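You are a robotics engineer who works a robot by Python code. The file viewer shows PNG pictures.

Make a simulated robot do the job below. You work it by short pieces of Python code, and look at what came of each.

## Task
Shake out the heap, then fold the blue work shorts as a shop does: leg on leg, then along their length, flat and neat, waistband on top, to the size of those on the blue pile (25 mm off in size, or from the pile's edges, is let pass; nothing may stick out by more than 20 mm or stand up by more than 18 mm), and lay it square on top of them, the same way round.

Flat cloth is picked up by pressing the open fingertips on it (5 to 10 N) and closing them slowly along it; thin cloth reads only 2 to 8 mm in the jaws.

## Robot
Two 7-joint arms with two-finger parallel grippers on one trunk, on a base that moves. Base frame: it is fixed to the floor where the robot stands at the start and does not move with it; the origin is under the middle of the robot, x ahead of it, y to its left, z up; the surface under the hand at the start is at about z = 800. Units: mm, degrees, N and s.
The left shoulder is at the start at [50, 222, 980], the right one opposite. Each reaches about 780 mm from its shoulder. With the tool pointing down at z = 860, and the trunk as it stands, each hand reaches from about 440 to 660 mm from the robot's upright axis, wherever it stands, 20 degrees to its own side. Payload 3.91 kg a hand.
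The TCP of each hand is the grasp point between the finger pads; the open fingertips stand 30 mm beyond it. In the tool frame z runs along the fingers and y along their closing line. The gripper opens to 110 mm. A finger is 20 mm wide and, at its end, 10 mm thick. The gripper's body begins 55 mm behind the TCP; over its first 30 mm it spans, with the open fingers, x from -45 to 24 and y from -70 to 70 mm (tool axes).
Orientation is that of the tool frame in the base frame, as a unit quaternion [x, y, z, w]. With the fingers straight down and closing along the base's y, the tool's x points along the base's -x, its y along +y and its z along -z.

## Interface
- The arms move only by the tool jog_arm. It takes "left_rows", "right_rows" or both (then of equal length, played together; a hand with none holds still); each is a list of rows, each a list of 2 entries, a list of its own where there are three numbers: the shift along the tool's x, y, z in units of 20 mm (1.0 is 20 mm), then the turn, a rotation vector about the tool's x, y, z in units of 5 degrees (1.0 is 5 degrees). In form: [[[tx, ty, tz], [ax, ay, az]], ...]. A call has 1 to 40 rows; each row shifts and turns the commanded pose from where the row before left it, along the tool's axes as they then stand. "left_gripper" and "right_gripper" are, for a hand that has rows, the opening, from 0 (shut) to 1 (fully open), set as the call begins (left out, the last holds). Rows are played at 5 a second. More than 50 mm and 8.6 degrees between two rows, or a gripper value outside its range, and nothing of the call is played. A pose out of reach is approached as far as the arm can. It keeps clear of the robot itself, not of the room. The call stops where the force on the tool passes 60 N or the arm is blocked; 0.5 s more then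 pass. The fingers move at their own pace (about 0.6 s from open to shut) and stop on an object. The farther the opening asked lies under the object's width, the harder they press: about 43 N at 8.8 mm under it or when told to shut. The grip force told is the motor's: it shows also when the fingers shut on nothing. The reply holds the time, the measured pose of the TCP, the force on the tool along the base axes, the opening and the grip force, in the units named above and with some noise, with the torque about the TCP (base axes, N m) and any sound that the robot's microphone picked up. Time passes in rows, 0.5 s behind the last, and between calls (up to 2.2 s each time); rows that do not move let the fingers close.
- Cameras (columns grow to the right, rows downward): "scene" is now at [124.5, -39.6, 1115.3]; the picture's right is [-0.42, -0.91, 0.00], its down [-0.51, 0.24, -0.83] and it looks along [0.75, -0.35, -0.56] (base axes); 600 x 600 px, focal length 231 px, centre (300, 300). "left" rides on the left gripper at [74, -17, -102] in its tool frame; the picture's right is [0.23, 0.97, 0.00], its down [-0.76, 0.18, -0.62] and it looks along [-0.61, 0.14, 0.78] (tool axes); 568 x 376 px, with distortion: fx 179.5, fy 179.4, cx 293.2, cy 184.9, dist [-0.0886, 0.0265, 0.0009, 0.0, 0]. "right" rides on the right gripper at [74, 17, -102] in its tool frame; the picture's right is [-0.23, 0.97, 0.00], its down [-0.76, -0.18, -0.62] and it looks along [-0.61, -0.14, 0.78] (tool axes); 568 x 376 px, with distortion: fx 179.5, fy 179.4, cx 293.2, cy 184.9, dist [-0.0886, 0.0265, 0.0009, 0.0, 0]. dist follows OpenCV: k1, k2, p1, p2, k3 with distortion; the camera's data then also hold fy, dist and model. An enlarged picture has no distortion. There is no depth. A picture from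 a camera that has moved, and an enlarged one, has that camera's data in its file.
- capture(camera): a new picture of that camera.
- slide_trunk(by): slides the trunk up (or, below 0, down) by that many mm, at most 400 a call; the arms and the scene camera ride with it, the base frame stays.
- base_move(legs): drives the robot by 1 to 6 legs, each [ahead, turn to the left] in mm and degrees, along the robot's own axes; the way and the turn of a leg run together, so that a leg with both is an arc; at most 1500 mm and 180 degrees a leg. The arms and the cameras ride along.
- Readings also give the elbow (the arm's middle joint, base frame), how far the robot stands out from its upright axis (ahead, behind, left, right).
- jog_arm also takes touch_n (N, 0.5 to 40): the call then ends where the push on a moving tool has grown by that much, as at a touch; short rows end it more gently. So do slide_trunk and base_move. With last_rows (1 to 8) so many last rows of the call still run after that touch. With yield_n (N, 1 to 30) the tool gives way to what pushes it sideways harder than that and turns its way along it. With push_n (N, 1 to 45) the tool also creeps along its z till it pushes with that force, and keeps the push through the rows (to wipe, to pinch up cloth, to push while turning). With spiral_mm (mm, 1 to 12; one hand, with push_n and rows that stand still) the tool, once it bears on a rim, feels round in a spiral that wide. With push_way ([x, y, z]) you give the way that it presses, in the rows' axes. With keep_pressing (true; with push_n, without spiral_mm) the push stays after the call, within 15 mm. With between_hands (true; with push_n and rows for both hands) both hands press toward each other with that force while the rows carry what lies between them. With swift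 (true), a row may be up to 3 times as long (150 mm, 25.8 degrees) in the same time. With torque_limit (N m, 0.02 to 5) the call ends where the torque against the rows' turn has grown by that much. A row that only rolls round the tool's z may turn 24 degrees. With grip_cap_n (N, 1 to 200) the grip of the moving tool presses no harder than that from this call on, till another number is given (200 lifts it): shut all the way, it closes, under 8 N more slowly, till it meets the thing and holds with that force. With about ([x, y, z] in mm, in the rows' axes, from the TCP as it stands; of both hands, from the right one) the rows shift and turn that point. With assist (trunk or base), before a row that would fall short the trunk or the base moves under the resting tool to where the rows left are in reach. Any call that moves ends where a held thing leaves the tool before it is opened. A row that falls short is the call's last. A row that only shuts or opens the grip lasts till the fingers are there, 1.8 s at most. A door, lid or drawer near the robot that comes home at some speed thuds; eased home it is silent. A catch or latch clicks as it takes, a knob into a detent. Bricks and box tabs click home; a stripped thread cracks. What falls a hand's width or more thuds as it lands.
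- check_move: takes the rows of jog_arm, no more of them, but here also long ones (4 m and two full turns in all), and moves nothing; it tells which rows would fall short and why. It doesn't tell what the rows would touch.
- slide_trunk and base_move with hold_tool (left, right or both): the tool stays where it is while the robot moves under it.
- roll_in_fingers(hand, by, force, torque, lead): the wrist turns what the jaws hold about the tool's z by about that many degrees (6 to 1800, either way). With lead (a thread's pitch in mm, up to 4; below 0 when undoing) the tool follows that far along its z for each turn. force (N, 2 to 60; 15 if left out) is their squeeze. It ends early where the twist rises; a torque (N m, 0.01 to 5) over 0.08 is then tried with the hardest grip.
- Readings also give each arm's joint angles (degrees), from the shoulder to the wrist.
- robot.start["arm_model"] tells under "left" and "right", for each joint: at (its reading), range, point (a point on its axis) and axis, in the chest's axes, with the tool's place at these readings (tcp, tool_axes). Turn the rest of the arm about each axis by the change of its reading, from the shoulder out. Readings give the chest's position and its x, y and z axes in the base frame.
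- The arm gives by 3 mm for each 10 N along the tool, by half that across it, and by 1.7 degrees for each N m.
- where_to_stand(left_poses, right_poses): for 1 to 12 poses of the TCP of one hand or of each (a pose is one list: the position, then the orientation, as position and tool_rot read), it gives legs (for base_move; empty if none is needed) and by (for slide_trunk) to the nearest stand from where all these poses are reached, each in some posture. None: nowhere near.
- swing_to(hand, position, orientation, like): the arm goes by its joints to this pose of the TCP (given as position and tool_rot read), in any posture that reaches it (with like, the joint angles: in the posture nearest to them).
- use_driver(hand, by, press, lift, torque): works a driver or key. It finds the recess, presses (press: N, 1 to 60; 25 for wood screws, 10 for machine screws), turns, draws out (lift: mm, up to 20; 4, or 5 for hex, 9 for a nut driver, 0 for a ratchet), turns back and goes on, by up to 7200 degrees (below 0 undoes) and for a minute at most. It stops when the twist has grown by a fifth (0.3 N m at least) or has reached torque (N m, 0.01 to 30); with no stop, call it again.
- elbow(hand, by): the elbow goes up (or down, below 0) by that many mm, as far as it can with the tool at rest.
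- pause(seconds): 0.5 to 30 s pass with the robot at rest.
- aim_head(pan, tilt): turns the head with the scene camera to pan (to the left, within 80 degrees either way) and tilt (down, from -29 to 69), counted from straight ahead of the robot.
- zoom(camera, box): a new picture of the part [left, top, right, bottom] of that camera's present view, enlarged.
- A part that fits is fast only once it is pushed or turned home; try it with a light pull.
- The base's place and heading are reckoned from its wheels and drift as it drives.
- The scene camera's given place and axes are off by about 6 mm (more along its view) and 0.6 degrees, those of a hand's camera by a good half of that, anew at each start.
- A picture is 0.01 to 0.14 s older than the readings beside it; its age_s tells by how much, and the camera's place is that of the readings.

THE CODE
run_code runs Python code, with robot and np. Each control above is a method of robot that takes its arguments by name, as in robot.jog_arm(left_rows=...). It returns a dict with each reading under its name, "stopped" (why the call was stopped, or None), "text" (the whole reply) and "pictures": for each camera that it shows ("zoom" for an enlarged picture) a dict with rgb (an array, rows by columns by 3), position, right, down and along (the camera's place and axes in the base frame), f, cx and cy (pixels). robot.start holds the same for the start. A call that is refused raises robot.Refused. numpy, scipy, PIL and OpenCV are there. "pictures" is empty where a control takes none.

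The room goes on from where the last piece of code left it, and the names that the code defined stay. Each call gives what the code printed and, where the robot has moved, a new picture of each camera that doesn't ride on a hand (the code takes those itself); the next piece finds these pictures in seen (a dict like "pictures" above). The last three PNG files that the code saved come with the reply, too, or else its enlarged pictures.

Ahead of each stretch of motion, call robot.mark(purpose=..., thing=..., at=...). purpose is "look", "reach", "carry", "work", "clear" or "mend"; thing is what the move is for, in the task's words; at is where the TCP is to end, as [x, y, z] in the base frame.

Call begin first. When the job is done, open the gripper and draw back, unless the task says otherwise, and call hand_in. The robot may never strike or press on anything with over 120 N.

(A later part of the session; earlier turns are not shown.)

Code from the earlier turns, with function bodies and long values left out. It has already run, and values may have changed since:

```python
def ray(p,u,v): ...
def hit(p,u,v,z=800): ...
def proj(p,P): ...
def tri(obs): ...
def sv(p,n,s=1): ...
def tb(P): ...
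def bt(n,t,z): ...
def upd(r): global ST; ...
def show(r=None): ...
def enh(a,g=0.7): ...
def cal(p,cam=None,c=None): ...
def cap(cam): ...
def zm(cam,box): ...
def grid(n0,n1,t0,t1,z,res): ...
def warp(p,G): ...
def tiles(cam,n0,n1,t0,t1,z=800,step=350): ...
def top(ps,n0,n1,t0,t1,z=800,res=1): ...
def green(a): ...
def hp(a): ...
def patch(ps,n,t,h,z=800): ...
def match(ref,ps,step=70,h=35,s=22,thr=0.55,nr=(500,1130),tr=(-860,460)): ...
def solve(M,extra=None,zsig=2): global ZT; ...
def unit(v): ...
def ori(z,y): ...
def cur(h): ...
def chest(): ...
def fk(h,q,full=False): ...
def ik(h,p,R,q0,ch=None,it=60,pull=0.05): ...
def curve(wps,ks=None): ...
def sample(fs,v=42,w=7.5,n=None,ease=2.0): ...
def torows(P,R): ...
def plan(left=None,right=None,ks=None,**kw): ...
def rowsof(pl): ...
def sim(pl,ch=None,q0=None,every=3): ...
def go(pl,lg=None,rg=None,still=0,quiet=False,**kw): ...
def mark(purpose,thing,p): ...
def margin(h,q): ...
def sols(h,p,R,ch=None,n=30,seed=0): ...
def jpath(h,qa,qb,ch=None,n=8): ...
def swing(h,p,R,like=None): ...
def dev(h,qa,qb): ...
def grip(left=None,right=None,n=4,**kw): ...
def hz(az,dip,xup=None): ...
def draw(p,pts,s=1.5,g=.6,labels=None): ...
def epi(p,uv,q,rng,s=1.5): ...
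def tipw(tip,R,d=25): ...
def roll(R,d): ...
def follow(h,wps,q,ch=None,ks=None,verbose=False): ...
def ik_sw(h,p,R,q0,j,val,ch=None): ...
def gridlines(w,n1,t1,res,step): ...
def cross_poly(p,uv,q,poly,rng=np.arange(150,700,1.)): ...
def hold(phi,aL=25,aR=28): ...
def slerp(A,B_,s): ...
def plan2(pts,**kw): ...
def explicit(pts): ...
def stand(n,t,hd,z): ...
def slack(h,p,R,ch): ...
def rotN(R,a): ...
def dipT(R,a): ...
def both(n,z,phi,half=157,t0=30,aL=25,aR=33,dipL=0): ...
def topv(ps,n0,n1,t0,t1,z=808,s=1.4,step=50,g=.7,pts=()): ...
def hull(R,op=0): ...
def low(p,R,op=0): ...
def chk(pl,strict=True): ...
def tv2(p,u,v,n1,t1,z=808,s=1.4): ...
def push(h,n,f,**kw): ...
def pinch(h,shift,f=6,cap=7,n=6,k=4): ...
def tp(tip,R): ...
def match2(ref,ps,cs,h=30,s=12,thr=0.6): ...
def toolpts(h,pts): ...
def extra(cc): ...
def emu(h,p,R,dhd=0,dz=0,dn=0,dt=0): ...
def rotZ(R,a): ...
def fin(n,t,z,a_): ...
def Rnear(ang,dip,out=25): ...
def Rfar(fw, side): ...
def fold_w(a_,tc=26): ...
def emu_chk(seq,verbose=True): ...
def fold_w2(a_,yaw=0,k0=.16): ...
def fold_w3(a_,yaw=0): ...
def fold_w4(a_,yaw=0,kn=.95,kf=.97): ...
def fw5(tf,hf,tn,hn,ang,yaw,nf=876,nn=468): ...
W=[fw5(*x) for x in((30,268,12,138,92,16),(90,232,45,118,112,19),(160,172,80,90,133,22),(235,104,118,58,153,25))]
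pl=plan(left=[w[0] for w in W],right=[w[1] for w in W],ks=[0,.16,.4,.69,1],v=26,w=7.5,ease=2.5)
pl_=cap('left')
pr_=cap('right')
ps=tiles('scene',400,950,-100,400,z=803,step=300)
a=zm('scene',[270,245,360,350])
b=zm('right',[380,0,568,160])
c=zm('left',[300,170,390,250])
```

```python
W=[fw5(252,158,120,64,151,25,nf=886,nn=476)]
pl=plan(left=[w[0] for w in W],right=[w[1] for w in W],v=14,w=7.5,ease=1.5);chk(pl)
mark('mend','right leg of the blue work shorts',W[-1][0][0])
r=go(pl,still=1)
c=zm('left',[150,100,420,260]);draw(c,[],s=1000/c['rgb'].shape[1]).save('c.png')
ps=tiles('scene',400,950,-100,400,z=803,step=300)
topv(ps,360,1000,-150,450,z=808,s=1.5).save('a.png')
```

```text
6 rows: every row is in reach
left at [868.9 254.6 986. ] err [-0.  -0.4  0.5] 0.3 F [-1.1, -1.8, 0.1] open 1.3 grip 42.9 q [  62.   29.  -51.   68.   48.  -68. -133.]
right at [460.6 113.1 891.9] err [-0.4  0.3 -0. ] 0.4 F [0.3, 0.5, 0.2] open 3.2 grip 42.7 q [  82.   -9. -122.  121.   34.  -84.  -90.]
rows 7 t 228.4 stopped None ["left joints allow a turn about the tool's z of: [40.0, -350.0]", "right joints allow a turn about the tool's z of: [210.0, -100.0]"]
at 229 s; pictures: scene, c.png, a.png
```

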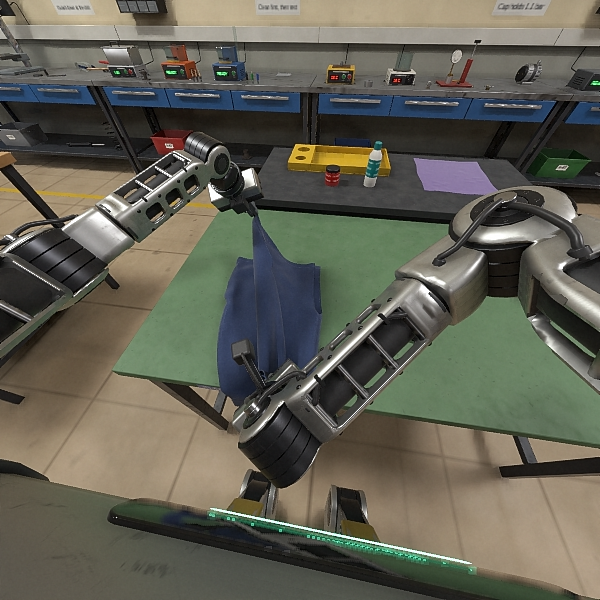

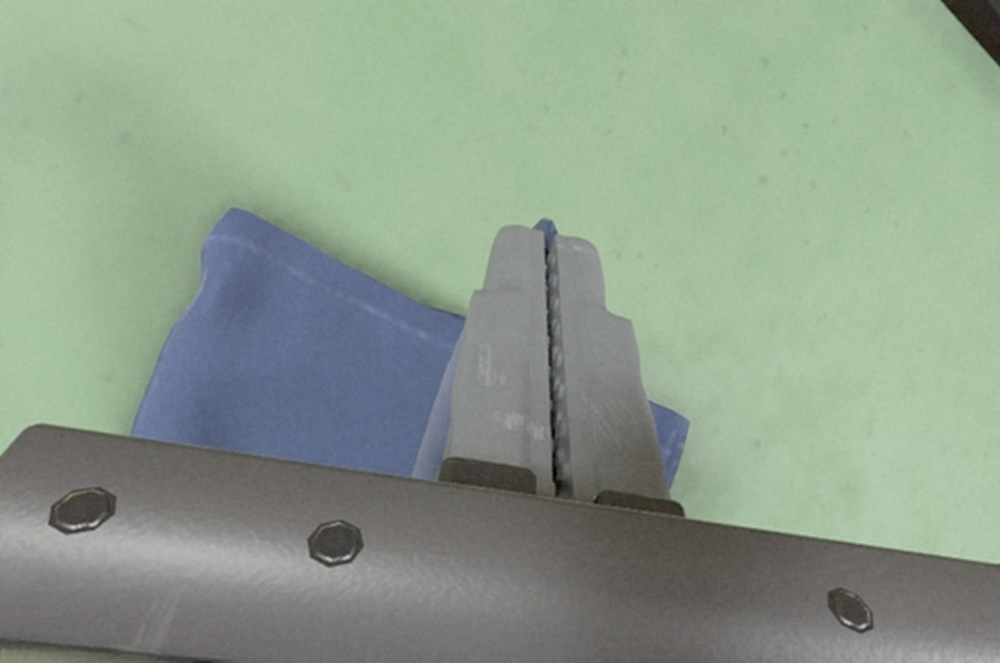

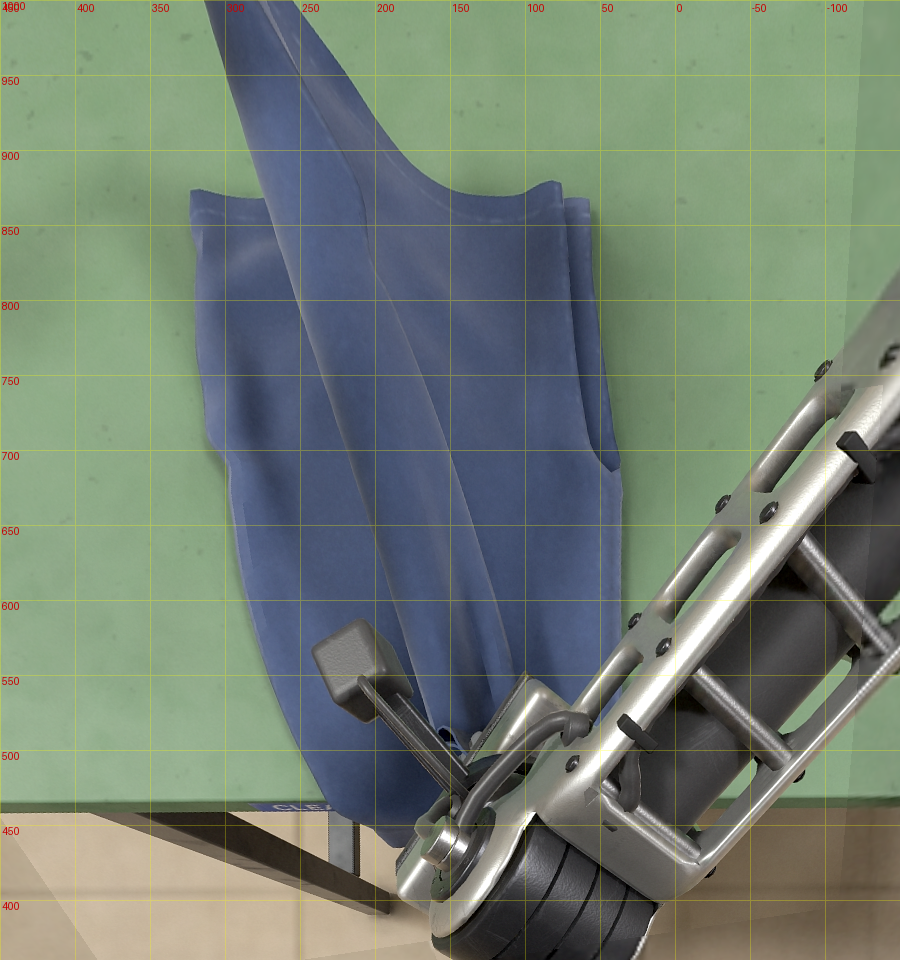

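```python
W=[fw5(*x,nf=882,nn=473) for x in((150,240,72,118,124,21),(50,282,22,143,96,17),(12,278,5,142,88,16))]
pl=plan(left=[w[0] for w in W],right=[w[1] for w in W],ks=[0,.45,.86,1],v=32,w=8,ease=2.0);chk(pl)
mark('mend','right leg of the blue work shorts',W[-1][0][0])
r=go(pl)
W=[fw5(*x,nf=882,nn=473) for x in((60,262,26,132,100,17),(120,228,56,114,118,20),(180,186,88,90,136,22),(230,146,112,66,150,25))]
pl=plan(left=[w[0] for w in W],right=[w[1] for w in W],ks=[0,.2,.46,.75,1],v=24,w=7.5,ease=2.5);chk(pl)
mark('work','right leg of the blue work shorts, folded onto the left leg',W[-1][0][0])
r=go(pl,still=1)
c=zm('left',[150,100,420,260]);draw(c,[],s=1000/c['rgb'].shape[1]).save('c.png')
ps=tiles('scene',400,950,-100,400,z=803,step=300)
topv(ps,360,1000,-150,450,z=808,s=1.5).save('a.png')
```

```text
11 rows: every row is in reach
left at [ 865.5   17.7 1105.8] err [-0.2  0.   0.3] 0.6 F [-0.1, 2.0, -0.6] open 1.3 grip 42.8 q [  80.   -1.  -55.   52.   44.  -78. -126.]
right at [458.1   5.3 971.5] err [ 0.2 -0.4  0.6] 0.4 F [-0.8, 0.3, -0.1] open 3.2 grip 42.7 q [  91.    4. -110.  140.   56. -100.  -35.]
rows 11 t 231.7 stopped None ["left joints allow a turn about the tool's z of: [50.0, -320.0]", "right joints allow a turn about the tool's z of: [220.0, -160.0]"]
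14 rows: every row is in reach
left at [864.6 233.2 973.8] err [-0.4  0.2  0.3] 0.3 F [0.4, -1.1, -0.2] open 1.3 grip 43.1 q [  61.   28.  -53.   69.   46.  -67. -129.]
right at [458.4 105.7 893.7] err [ 0.6  0.7 -0.2] 0.3 F [-1.0, 0.6, 1.2] open 3.2 grip 42.6 q [  86.  -10. -123.  123.   36.  -82.  -86.]
rows 15 t 235.8 stopped None ["left joints allow a turn about the tool's z of: [50.0, -290.0]", "right joints allow a turn about the tool's z of: [220.0, -100.0]"]
at 236 s; pictures: scene, c.png, a.png
```

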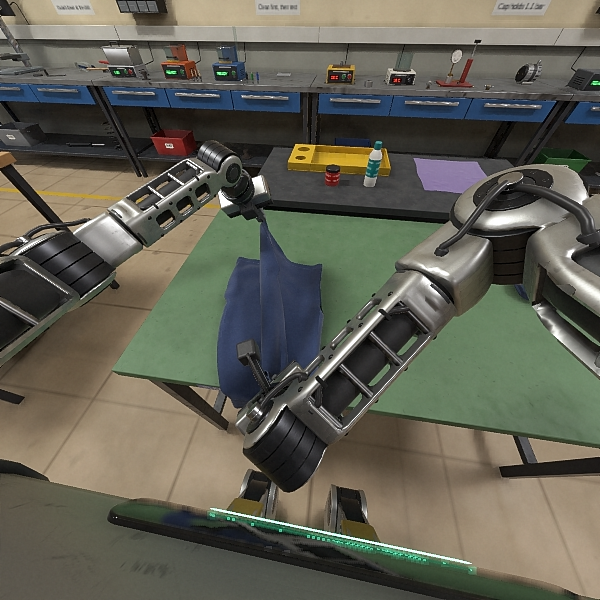

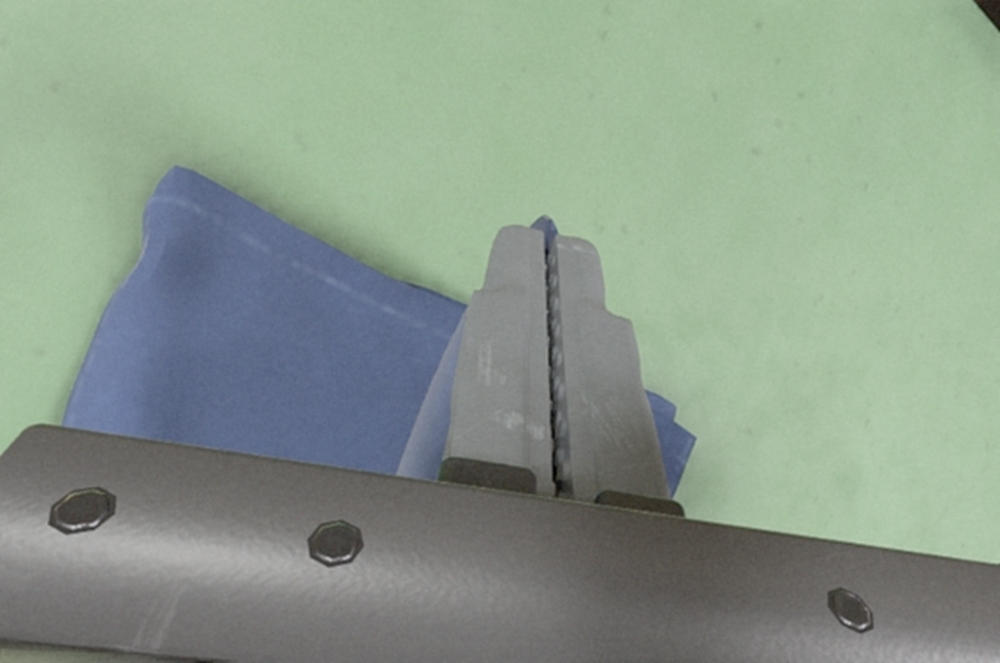

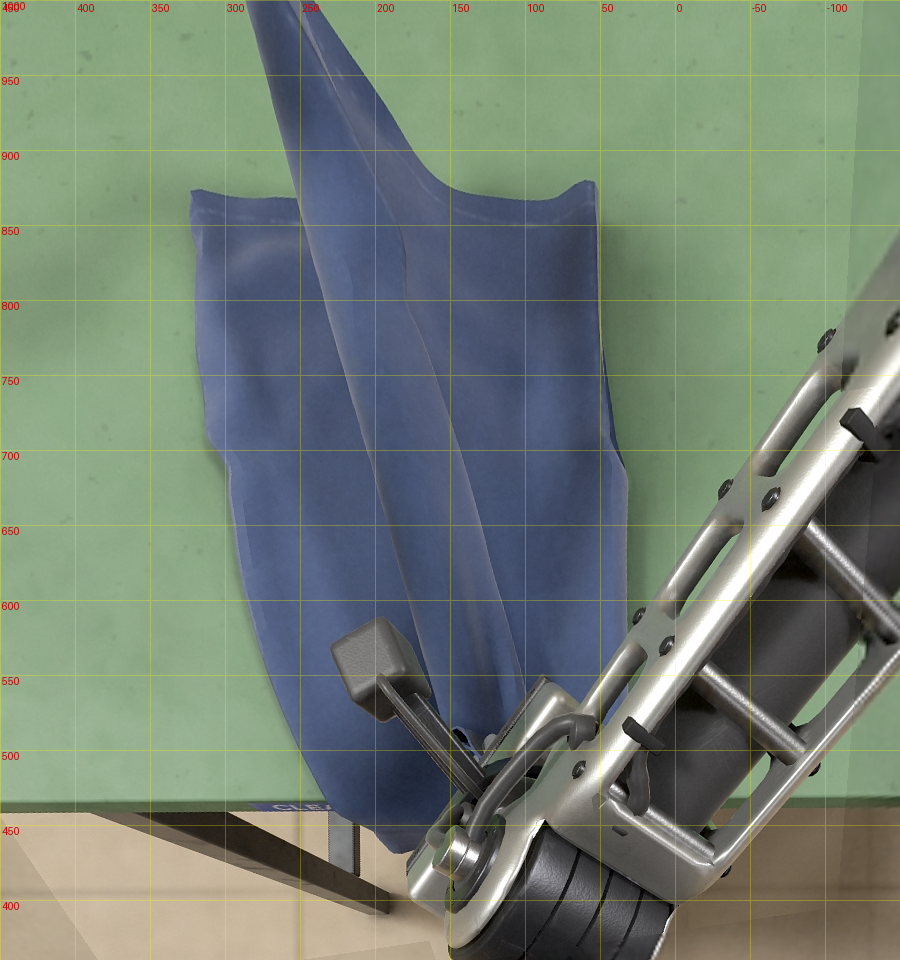

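```python
W=[fw5(266,104,130,52,160,25,nf=878,nn=471),fw5(295,60,147,36,170,25,nf=873,nn=469),fw5(314,24,160,24,178,25,nf=869,nn=467)]
print([ (low(*w[0]),low(*w[1])) for w in W])
pl=plan(left=[w[0] for w in W],right=[w[1] for w in W],ks=[0,.37,.72,1],v=20,w=6,ease=2.5);chk(pl)
mark('work','right leg of the blue work shorts, folded onto the left leg',W[-1][0][0])
r=go(pl,still=1)
pl_=cap('left');pr_=cap('right')
draw(pl_,[],s=1.8).save('b.png');draw(pr_,[],s=1.8).save('c.png')
ps=tiles('scene',400,950,-100,400,z=803,step=300)
topv(ps,360,1000,-150,450,z=808,s=1.5).save('a.png')
```

```text
[((899, 944), (847, 893)), ((855, 900), (831, 875)), ((819, 864), (819, 863))]
10 rows: every row is in reach
left at [852.6 317.  852.6] err [ 0.7 -0.   1.1] 0.3 F [1.0, -0.4, 1.1] open 1.3 grip 42.8 q [  50.   32.  -52.   57.   51.  -48. -142.]
right at [455.2 147.3 852.1] err [ 0.1 -0.6  0.4] 0.4 F [0.2, 1.9, -0.4] open 3.2 grip 42.6 q [  79.   -9. -126.  114.   26.  -68. -114.]
rows 11 t 238.1 stopped None ["left joints allow a turn about the tool's z of: [30.0, -360.0]", "right joints allow a turn about the tool's z of: [190.0, -80.0]"]
at 238 s; pictures: scene, b.png, c.png, a.png
```

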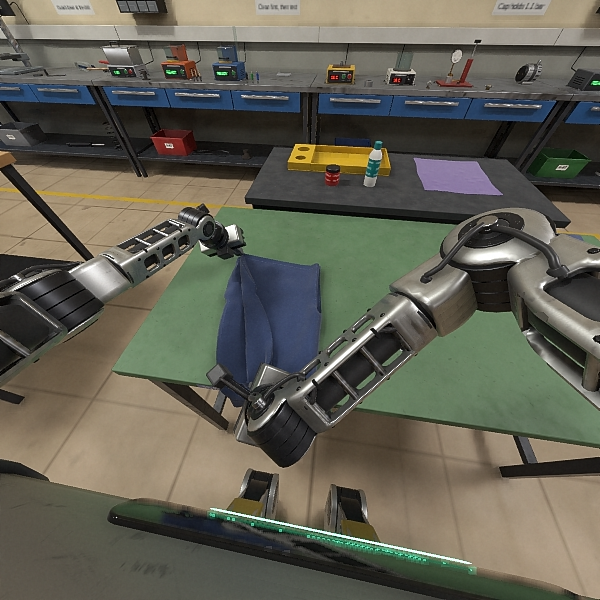

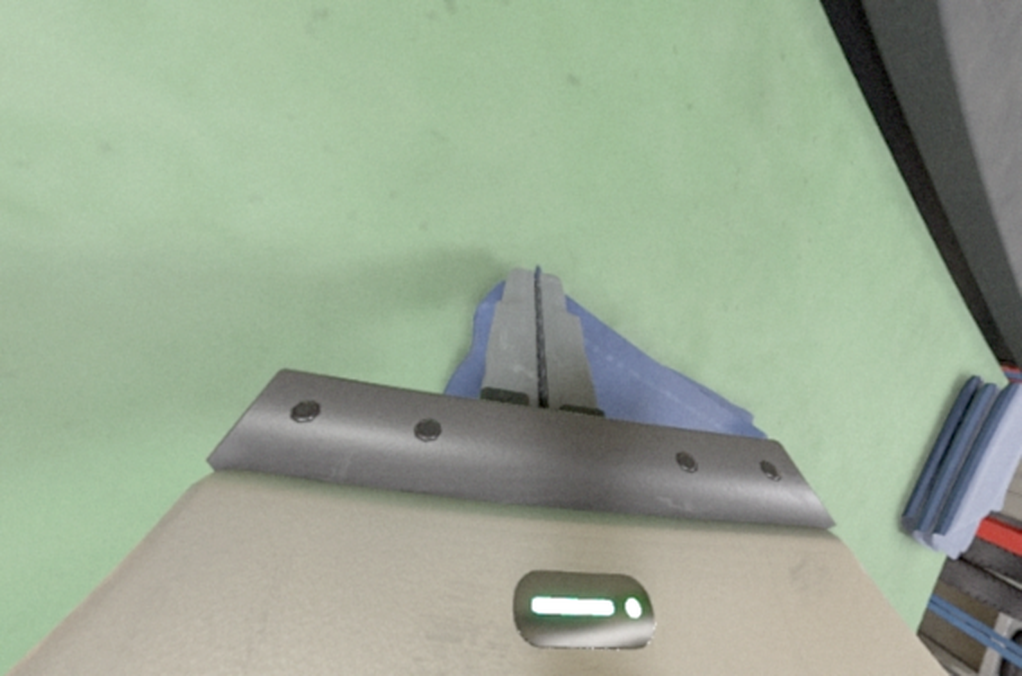

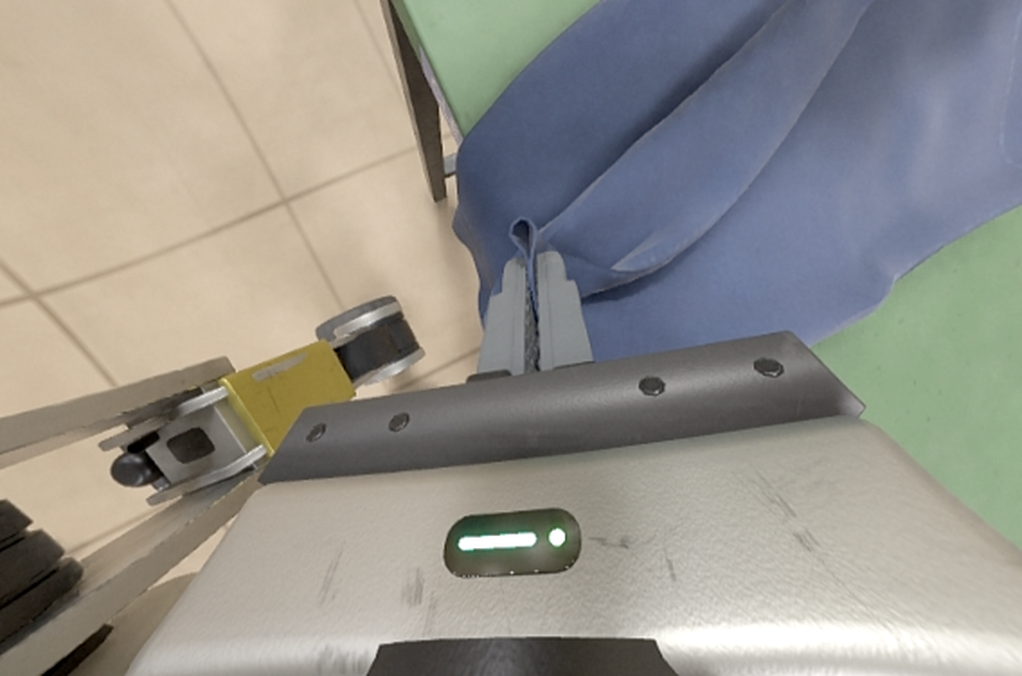

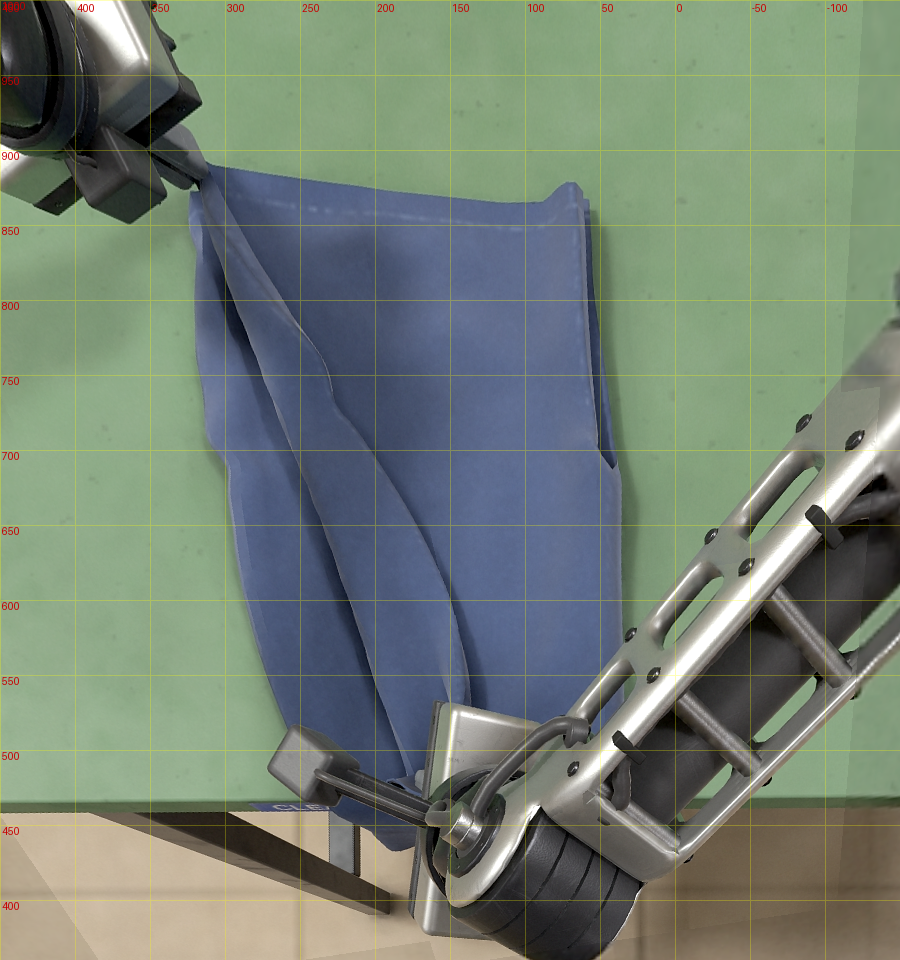

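```python
def Rq(fw=0,side=0): # closing along N, camera toward +T; fw: points ahead, side: points left
    return dipT(rotN(ori([0,0,-1],[1,0,0]),side),-fw)
print(Rq(10,20).round(2))
pL,RL=cur('left');pR,RR=cur('right')
mark('clear','blue work shorts',[740,300,960])
r=grip(left=18/110,right=22/110,n=2)
pl=plan(left=[(pL+[0,8,35],RL),([800,320,945],slerp(RL,Rq(8,-12),.55)),([720,290,965],Rq(8,-12))],
        right=[(pR-28*RR[:,2]+[0,0,8],RR),([490,95,935],slerp(RR,Rq(5,20),.5)),([600,-20,985],Rq(5,20))],ks=[0,.2,.55,1],v=30,w=8)
chk(pl);sim(pl,every=4)
r=go(pl,lg=40/110,rg=40/110)
pl_=cap('left');pr_=cap('right')
draw(pl_,[],s=1.8).save('b.png');draw(pr_,[],s=1.8).save('c.png')
ps=tiles('scene',400,950,-100,400,z=803,step=300)
topv(ps,360,1000,-150,450,z=808,s=1.5).save('a.png')
```

```text
[[-0.06  0.98  0.16]
 [ 0.94  0.    0.34]
 [ 0.34  0.17 -0.93]]
left at [852.6 317.1 852.5] F [1.1, 0.2, 2.0] open 18.2 grip 0.1
right at [455.  147.3 852.1] F [-1.0, 1.2, -0.8] open 22.1 grip 0.1
t 239.1 None ['left_mean force: [0.95, -0.11, 1.53]', 'right_mean force: [-0.25, 1.37, -0.71]']
15 rows: right hand would fall short: row 13, 14, 15 (row 13: joint 7 at its end (1 is at the shoulder); short by 19.0 mm and 1.0 degrees; another posture of the arm reaches the last pose; with assist the robot looks for a place from which the rows are in reach)
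Traceback (most recent call last):
  File "code121", line 10, in <module>
    chk(pl);sim(pl,every=4)
    ~~~^^^^
  File "code75", line 5, in chk
    if strict and 'every row is in reach' not in r['text']: raise RuntimeError('falls short')
                                                            ^^^^^^^^^^^^^^^^^^^^^^^^^^^^^^^^^
RuntimeError: falls short
at 240 s; pictures: scene
```

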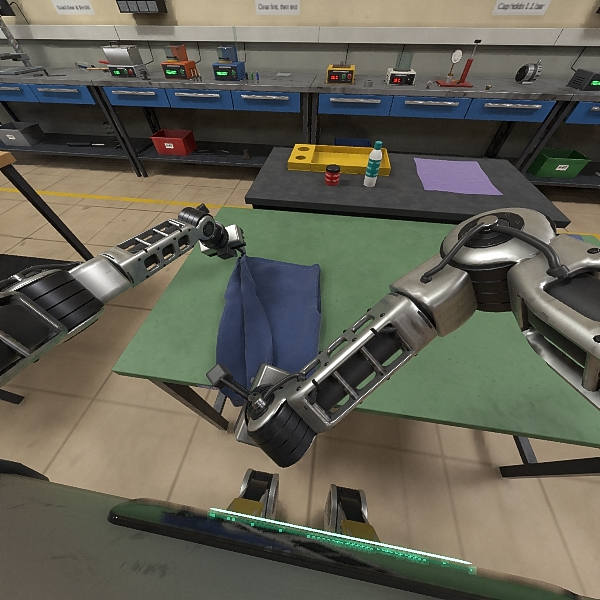

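```python
sim(pl,every=3)
for h in('left','right'): print(h,[j['range'] for j in robot.start['arm_model'][h]['joints']] if 'joints' in robot.start['arm_model'][h] else robot.start['arm_model'][h].keys())
pr_=cap('right');draw(pr_,[],s=1.8).save('c.png')
pl_=cap('left');draw(pl_,[],s=1.8).save('b.png')
```

```text
left 0 [853. 317. 852.] [  51.   33.  -54.   57.   52.  -48. -142.] 0.0 0.0 [ 467.  400. 1056.]
left 3 [848. 325. 903.] [  56.   38.  -57.   65.   55.  -55. -134.] 0.0 0.0 [ 467.  423. 1081.]
left 6 [821. 322. 932.] [  59.   40.  -56.   70.   58.  -69. -111.] 0.0 0.0 [ 469.  431. 1095.]
left 9 [785. 317. 951.] [ 60.  42. -55.  75.  64. -80. -90.] 0.0 0.0 [ 465.  440. 1104.]
left 12 [744. 302. 963.] [ 59.  46. -54.  83.  71. -86. -69.] 0.0 0.0 [ 453.  455. 1108.]
left 15 [720. 290. 965.] [ 59.  49. -56.  89.  76. -86. -58.] 0.0 0.0 [ 443.  466. 1112.]
right 0 [455. 147. 852.] [  76.   -7. -125.  114.   25.  -69. -116.] 0.0 0.0 [ 540. -139. 1129.]
right 3 [448. 129. 896.] [  78.   -1. -118.  124.   29.  -74. -121.] 0.0 0.0 [ 546. -167. 1138.]
right 6 [470. 111. 920.] [  84.    5. -114.  126.   40.  -67. -130.] 0.0 0.0 [ 553. -201. 1172.]
right 9 [506.  79. 946.] [  94.   15. -114.  126.   56.  -55. -144.] 0.0 0.0 [ 550. -249. 1222.]
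right 12 [562.  21. 972.] [ 104.   27. -117.  121.   80.  -46. -172.] 0.0 0.5 [ 525. -311. 1264.]
right 15 [600. -20. 985.] [ 100.   36. -111.  115.   91.  -52. -172.] 0.2 20.6 [ 507. -350. 1247.]
left dict_keys(['at', 'range', 'point', 'axis', 'slides', 'tcp', 'tool_axes'])
right dict_keys(['at', 'range', 'point', 'axis', 'slides', 'tcp', 'tool_axes'])
at 241 s; pictures: c.png, b.png
```

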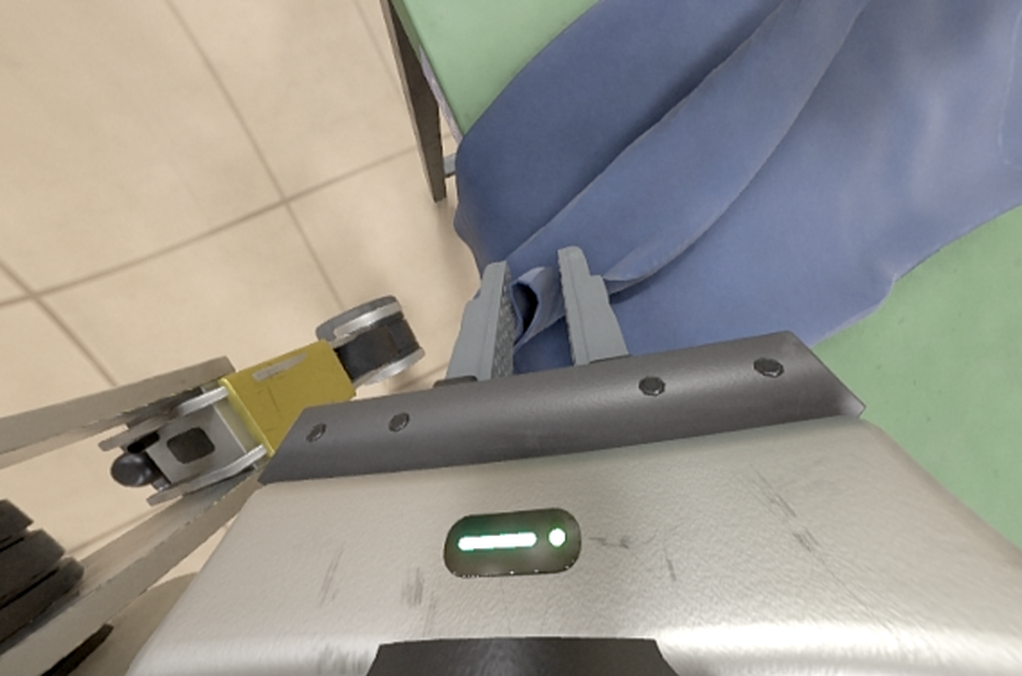

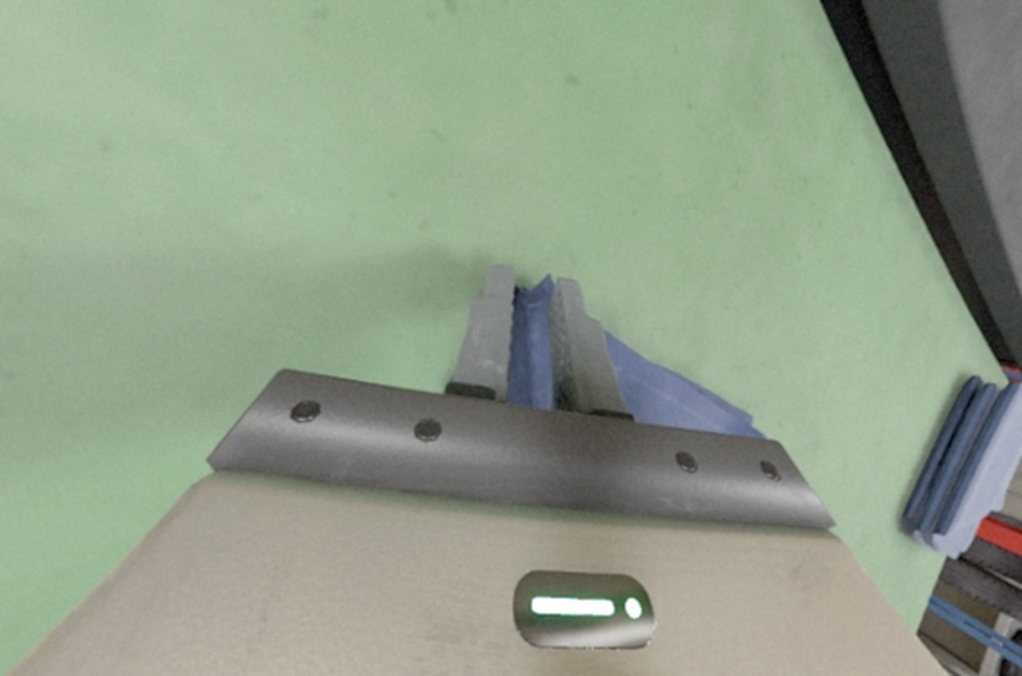

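```python
def RqL(fw=0,inw=0,yaw=0): return rotZ(dipT(rotN(ori([0,0,-1],[1,0,0]),-inw),-fw),yaw)
def RqR(fw=0,inw=0,yaw=0): return rotZ(dipT(rotN(ori([0,0,-1],[-1,0,0]),inw),-fw),yaw)
pL,RL=cur('left');pR,RR=cur('right')
Rm=ori([.25,.25,-1],[0,-1,0]);print(Rm.round(2))
pl=plan(left=[(pL+[0,8,35],RL),([800,320,935],slerp(RL,RqL(8,10),.55)),([720,290,950],RqL(8,10))],
        right=[(pR-28*RR[:,2]+[0,0,8],RR),([510,70,925],Rm),([610,-50,950],RqR(8,12))],ks=[0,.14,.55,1],v=30,w=8.3)
chk(pl);sim(pl,every=5)
r=go(pl,lg=40/110,rg=40/110)
pl_=cap('left');pr_=cap('right')
draw(pl_,[],s=1.8).save('b.png');draw(pr_,[],s=1.8).save('c.png')
ps=tiles('scene',400,950,-100,400,z=803,step=300)
topv(ps,360,1000,-150,450,z=808,s=1.5).save('a.png')
```

```text
[[ 0.97  0.06  0.24]
 [ 0.   -0.97  0.24]
 [ 0.24 -0.23 -0.94]]
25 rows: every row is in reach
left 0 [853. 317. 852.] [  51.   33.  -54.   57.   52.  -48. -142.] 0.0 0.0 [ 467.  400. 1056.]
left 5 [840. 324. 912.] [  58.   39.  -58.   67.   55.  -59. -126.] 0.0 0.0 [ 468.  427. 1088.]
left 10 [815. 322. 929.] [  60.   40.  -59.   71.   59.  -70. -106.] 0.0 0.0 [ 469.  433. 1099.]
left 15 [783. 316. 940.] [ 61.  43. -59.  76.  65. -78. -87.] 0.0 0.0 [ 465.  443. 1107.]
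left 20 [748. 303. 948.] [ 61.  46. -60.  82.  71. -82. -69.] 0.0 0.0 [ 454.  456. 1113.]
left 25 [720. 290. 950.] [ 62.  50. -63.  88.  76. -82. -57.] 0.0 0.0 [ 445.  468. 1120.]
right 0 [455. 147. 852.] [  76.   -7. -125.  114.   25.  -69. -116.] 0.0 0.0 [ 540. -139. 1129.]
right 5 [460. 115. 904.] [  73.    4. -111.  124.   32.  -80. -110.] 0.0 0.0 [ 540. -193. 1114.]
right 10 [491.  88. 918.] [ 67.  12. -98. 123.  43. -84. -89.] 0.0 0.0 [ 528. -236. 1092.]
right 15 [531.  47. 933.] [ 66.  21. -88. 121.  54. -85. -64.] 0.0 0.0 [ 517. -280. 1094.]
right 20 [575.  -7. 944.] [ 66.  31. -81. 118.  63. -84. -38.] 0.0 0.0 [ 501. -329. 1105.]
right 25 [610. -50. 950.] [ 67.  38. -78. 115.  68. -81. -17.] 0.0 0.0 [ 485. -360. 1116.]
left at [720.1 290.1 949.6] err [ 0.1  0.1 -0.4] 0.5 F [1.4, -0.5, 1.4] open 40.3 grip 0.2 q [ 47.  40. -37.  88.  61. -96. -62.]
right at [609.4 -50.4 950.6] err [-0.6 -0.4  0.6] 0.2 F [-1.1, 0.8, -2.4] open 40.0 grip 0.0 q [ 64.  38. -75. 115.  67. -84. -18.]
rows 25 t 246.1 stopped None ["left joints allow a turn about the tool's z of: [110.0, -250.0]", "right joints allow a turn about the tool's z of: [210.0, -160.0]"]
at 246 s; pictures: scene, b.png, c.png, a.png
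```

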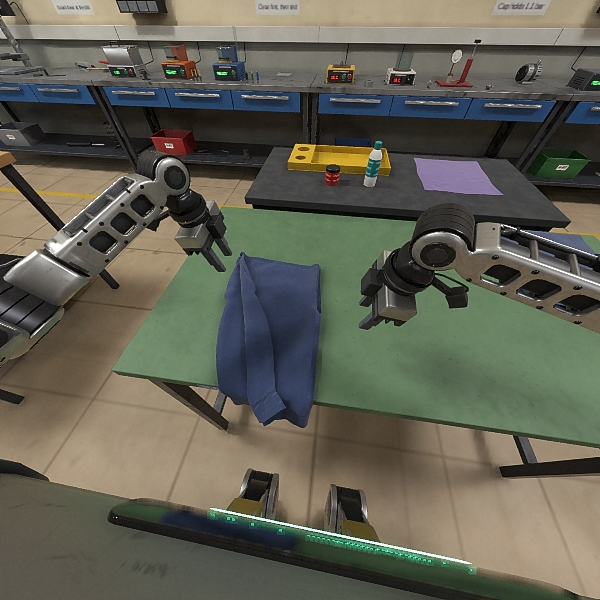

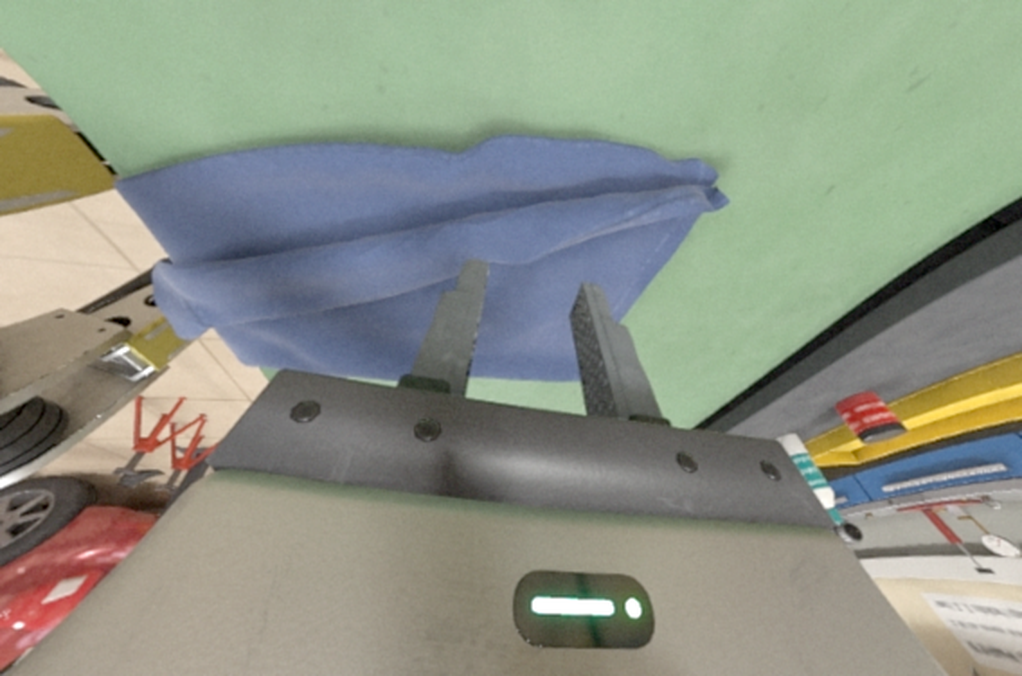

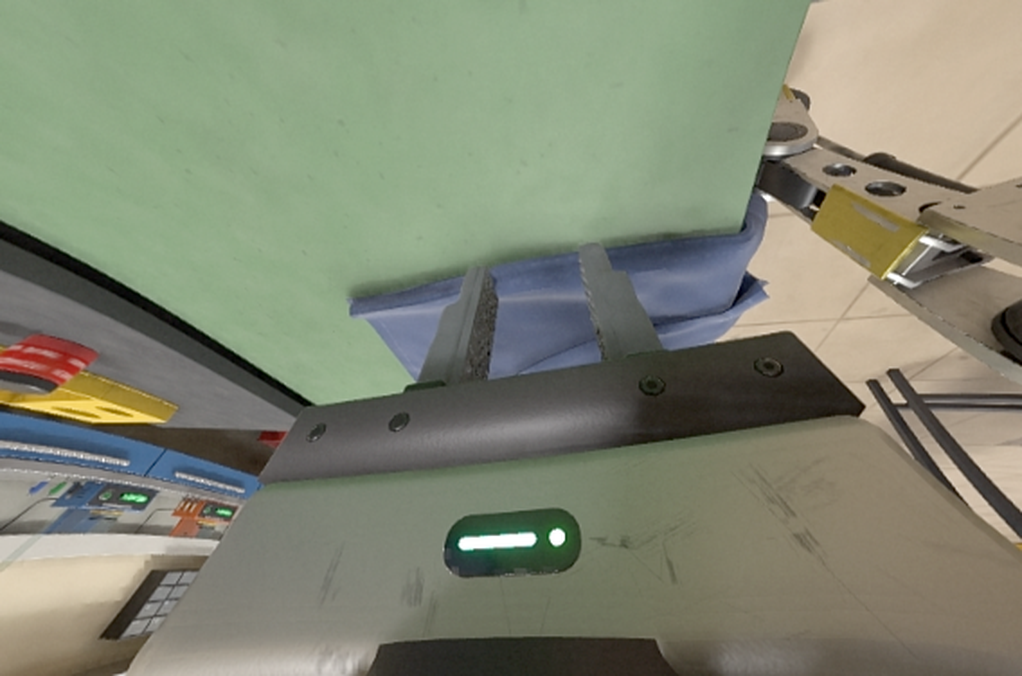

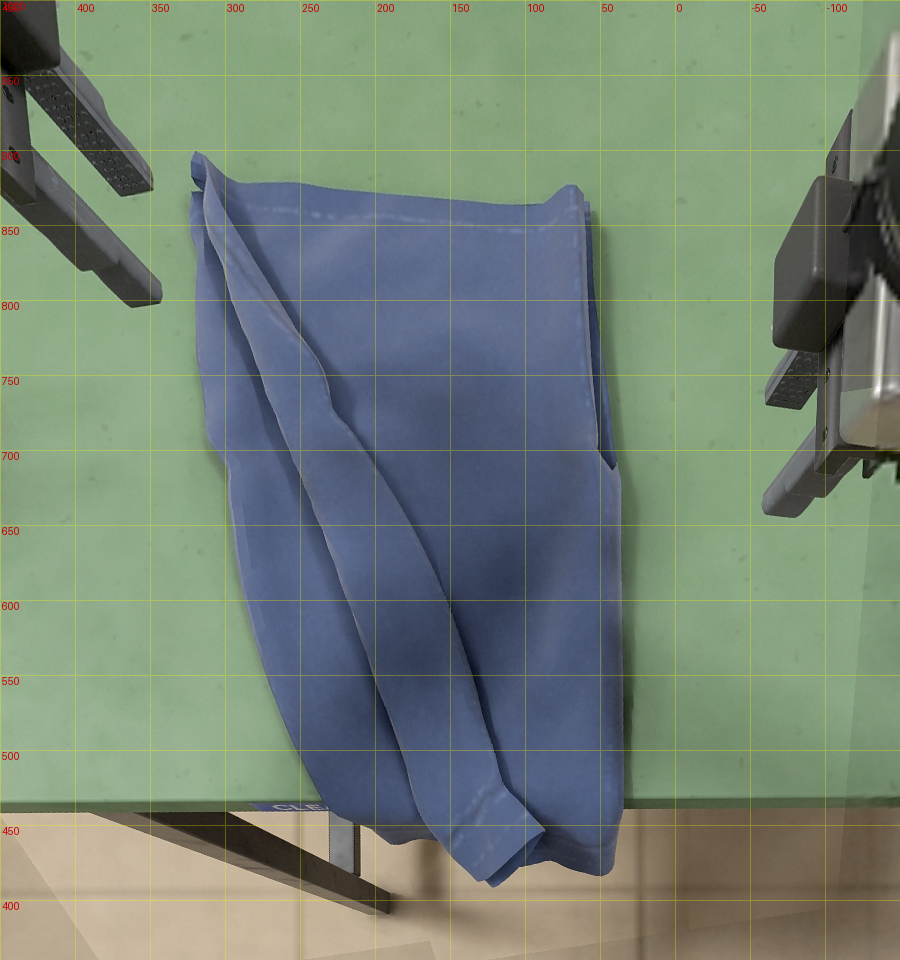

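```python
show()
A=zm('scene',[205,245,335,435]);draw(A,[],s=1000/A['rgb'].shape[1]).save('a.png')
Bq=zm('left',[55,60,300,215]);draw(Bq,[],s=1100/Bq['rgb'].shape[1]).save('b.png')
C=zm('right',[290,95,440,220]);draw(C,[],s=1100/C['rgb'].shape[1]).save('c.png')
print(A['rgb'].shape,Bq['rgb'].shape,C['rgb'].shape)
```

```text
t 246.1 stopped None
left ntz [720.1 290.1 949.6] rot [0.832, 0.544, -0.035, 0.105] F [1.4, -0.5, 1.4] open 40.3 grip 0.2 q [46.6, 40.3, -36.9, 88.3, 61.2, -95.9, -61.7] elb [ 440.  437. 1059.]
right ntz [609.4 -50.4 950.6] rot [-0.55, 0.826, -0.002, 0.125] F [-1.1, 0.8, -2.4] open 40.0 grip 0.0 q [63.9, 37.7, -74.6, 114.8, 66.6, -83.5, -17.7] elb [ 481. -358. 1105.]
base nt [210.  32.] -23.4 chest [202.9, -53.9, 1208.9] out [560.0, 290.0, 480.0, 450.0] head [8.1, 52.1]
(600, 600, 3) (377, 568, 3) (377, 568, 3)
at 246 s; pictures: a.png, b.png, c.png
```

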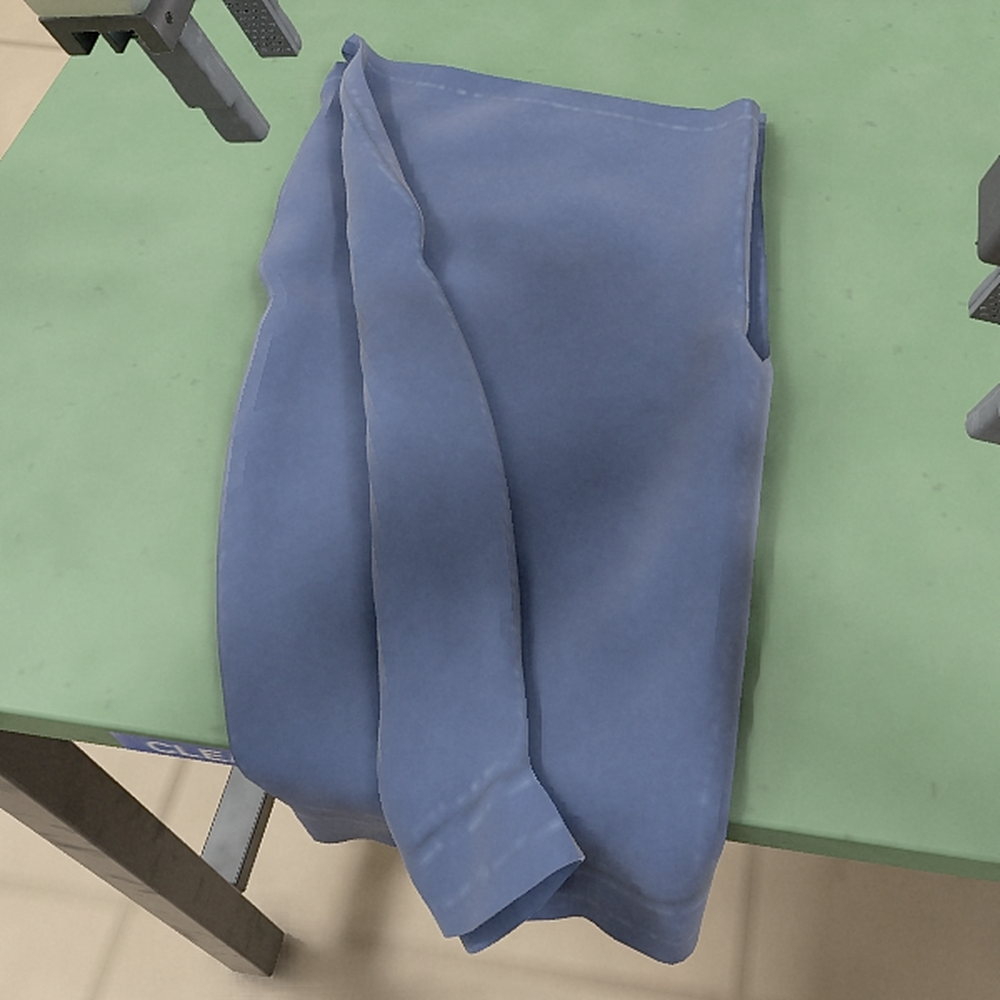

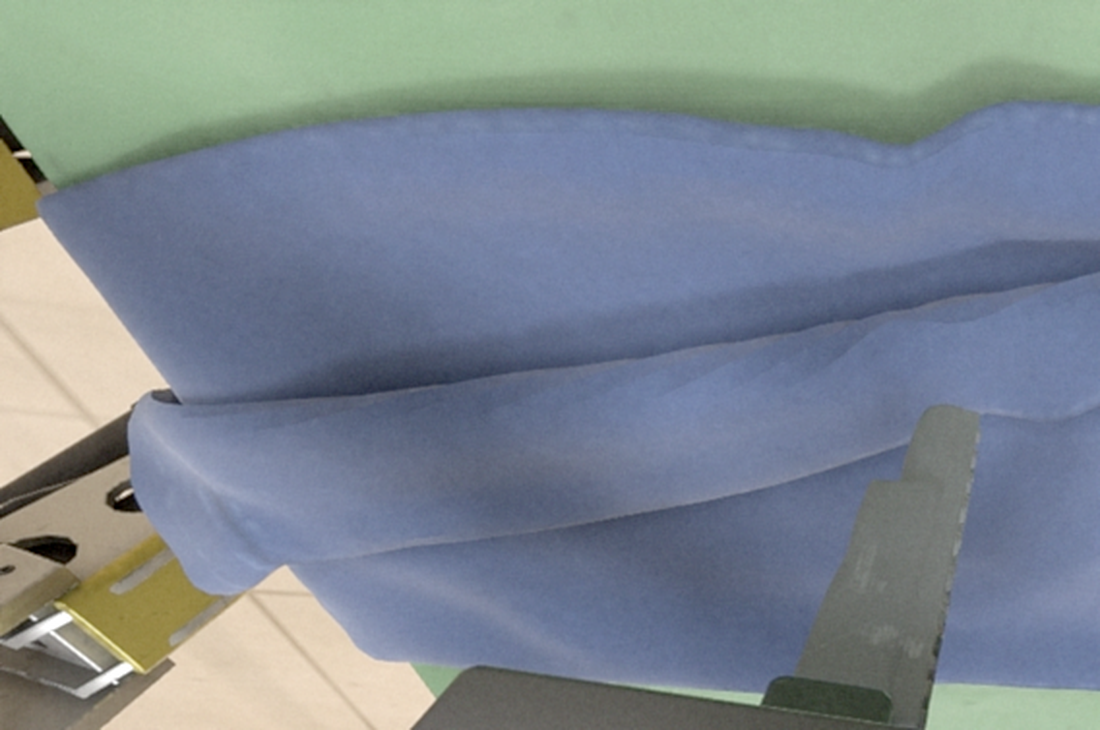

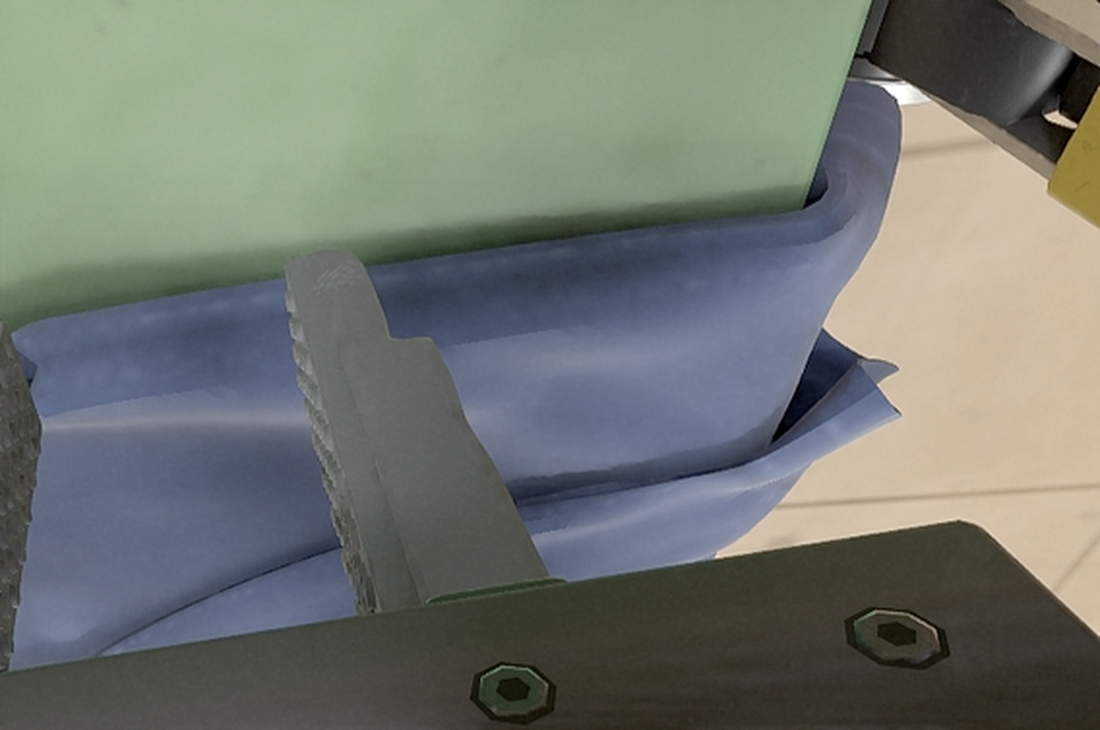

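```python
ka=600/1000;kb=568/1100
def T3(*obs):
    X,e=tri(obs);return tb(X).round(0),np.round(e,1)
print('corner',T3((A,583*ka,858*ka),(C,862*kb,362*kb)))
print('waist top ply bend',T3((A,447*ka,936*ka),(C,901*kb,414*kb)))
print('waist low ply',T3((A,472*ka,952*ka),(C,898*kb,370*kb)))
print('band start',T3((A,530*ka,768*ka),(C,770*kb,450*kb)))
print('centre fold waist',T3((A,682*ka,962*ka),(C,880*kb,84*kb)))
print('notch bottom',T3((A,270*ka,300*ka),(Bq,900*kb,163*kb)))
print('notch top',T3((A,423*ka,225*ka),(Bq,1062*kb,420*kb)))
```

```text
corner (array([446.,  86., 808.]), array([1.3, 1.3]))
waist top ply bend (array([415., 134., 787.]), array([2.2, 2.2]))
waist low ply (array([414., 125., 775.]), array([1.5, 1.5]))
band start (array([469., 110., 821.]), array([4.2, 4.2]))
centre fold waist (array([430.,  45., 735.]), array([0.6, 0.6]))
notch bottom (array([683., 295., 814.]), array([0.1, 0.1]))
notch top (array([740., 228., 823.]), array([2.3, 2.3]))
at 246 s; pictures: none, as the robot has not moved
```

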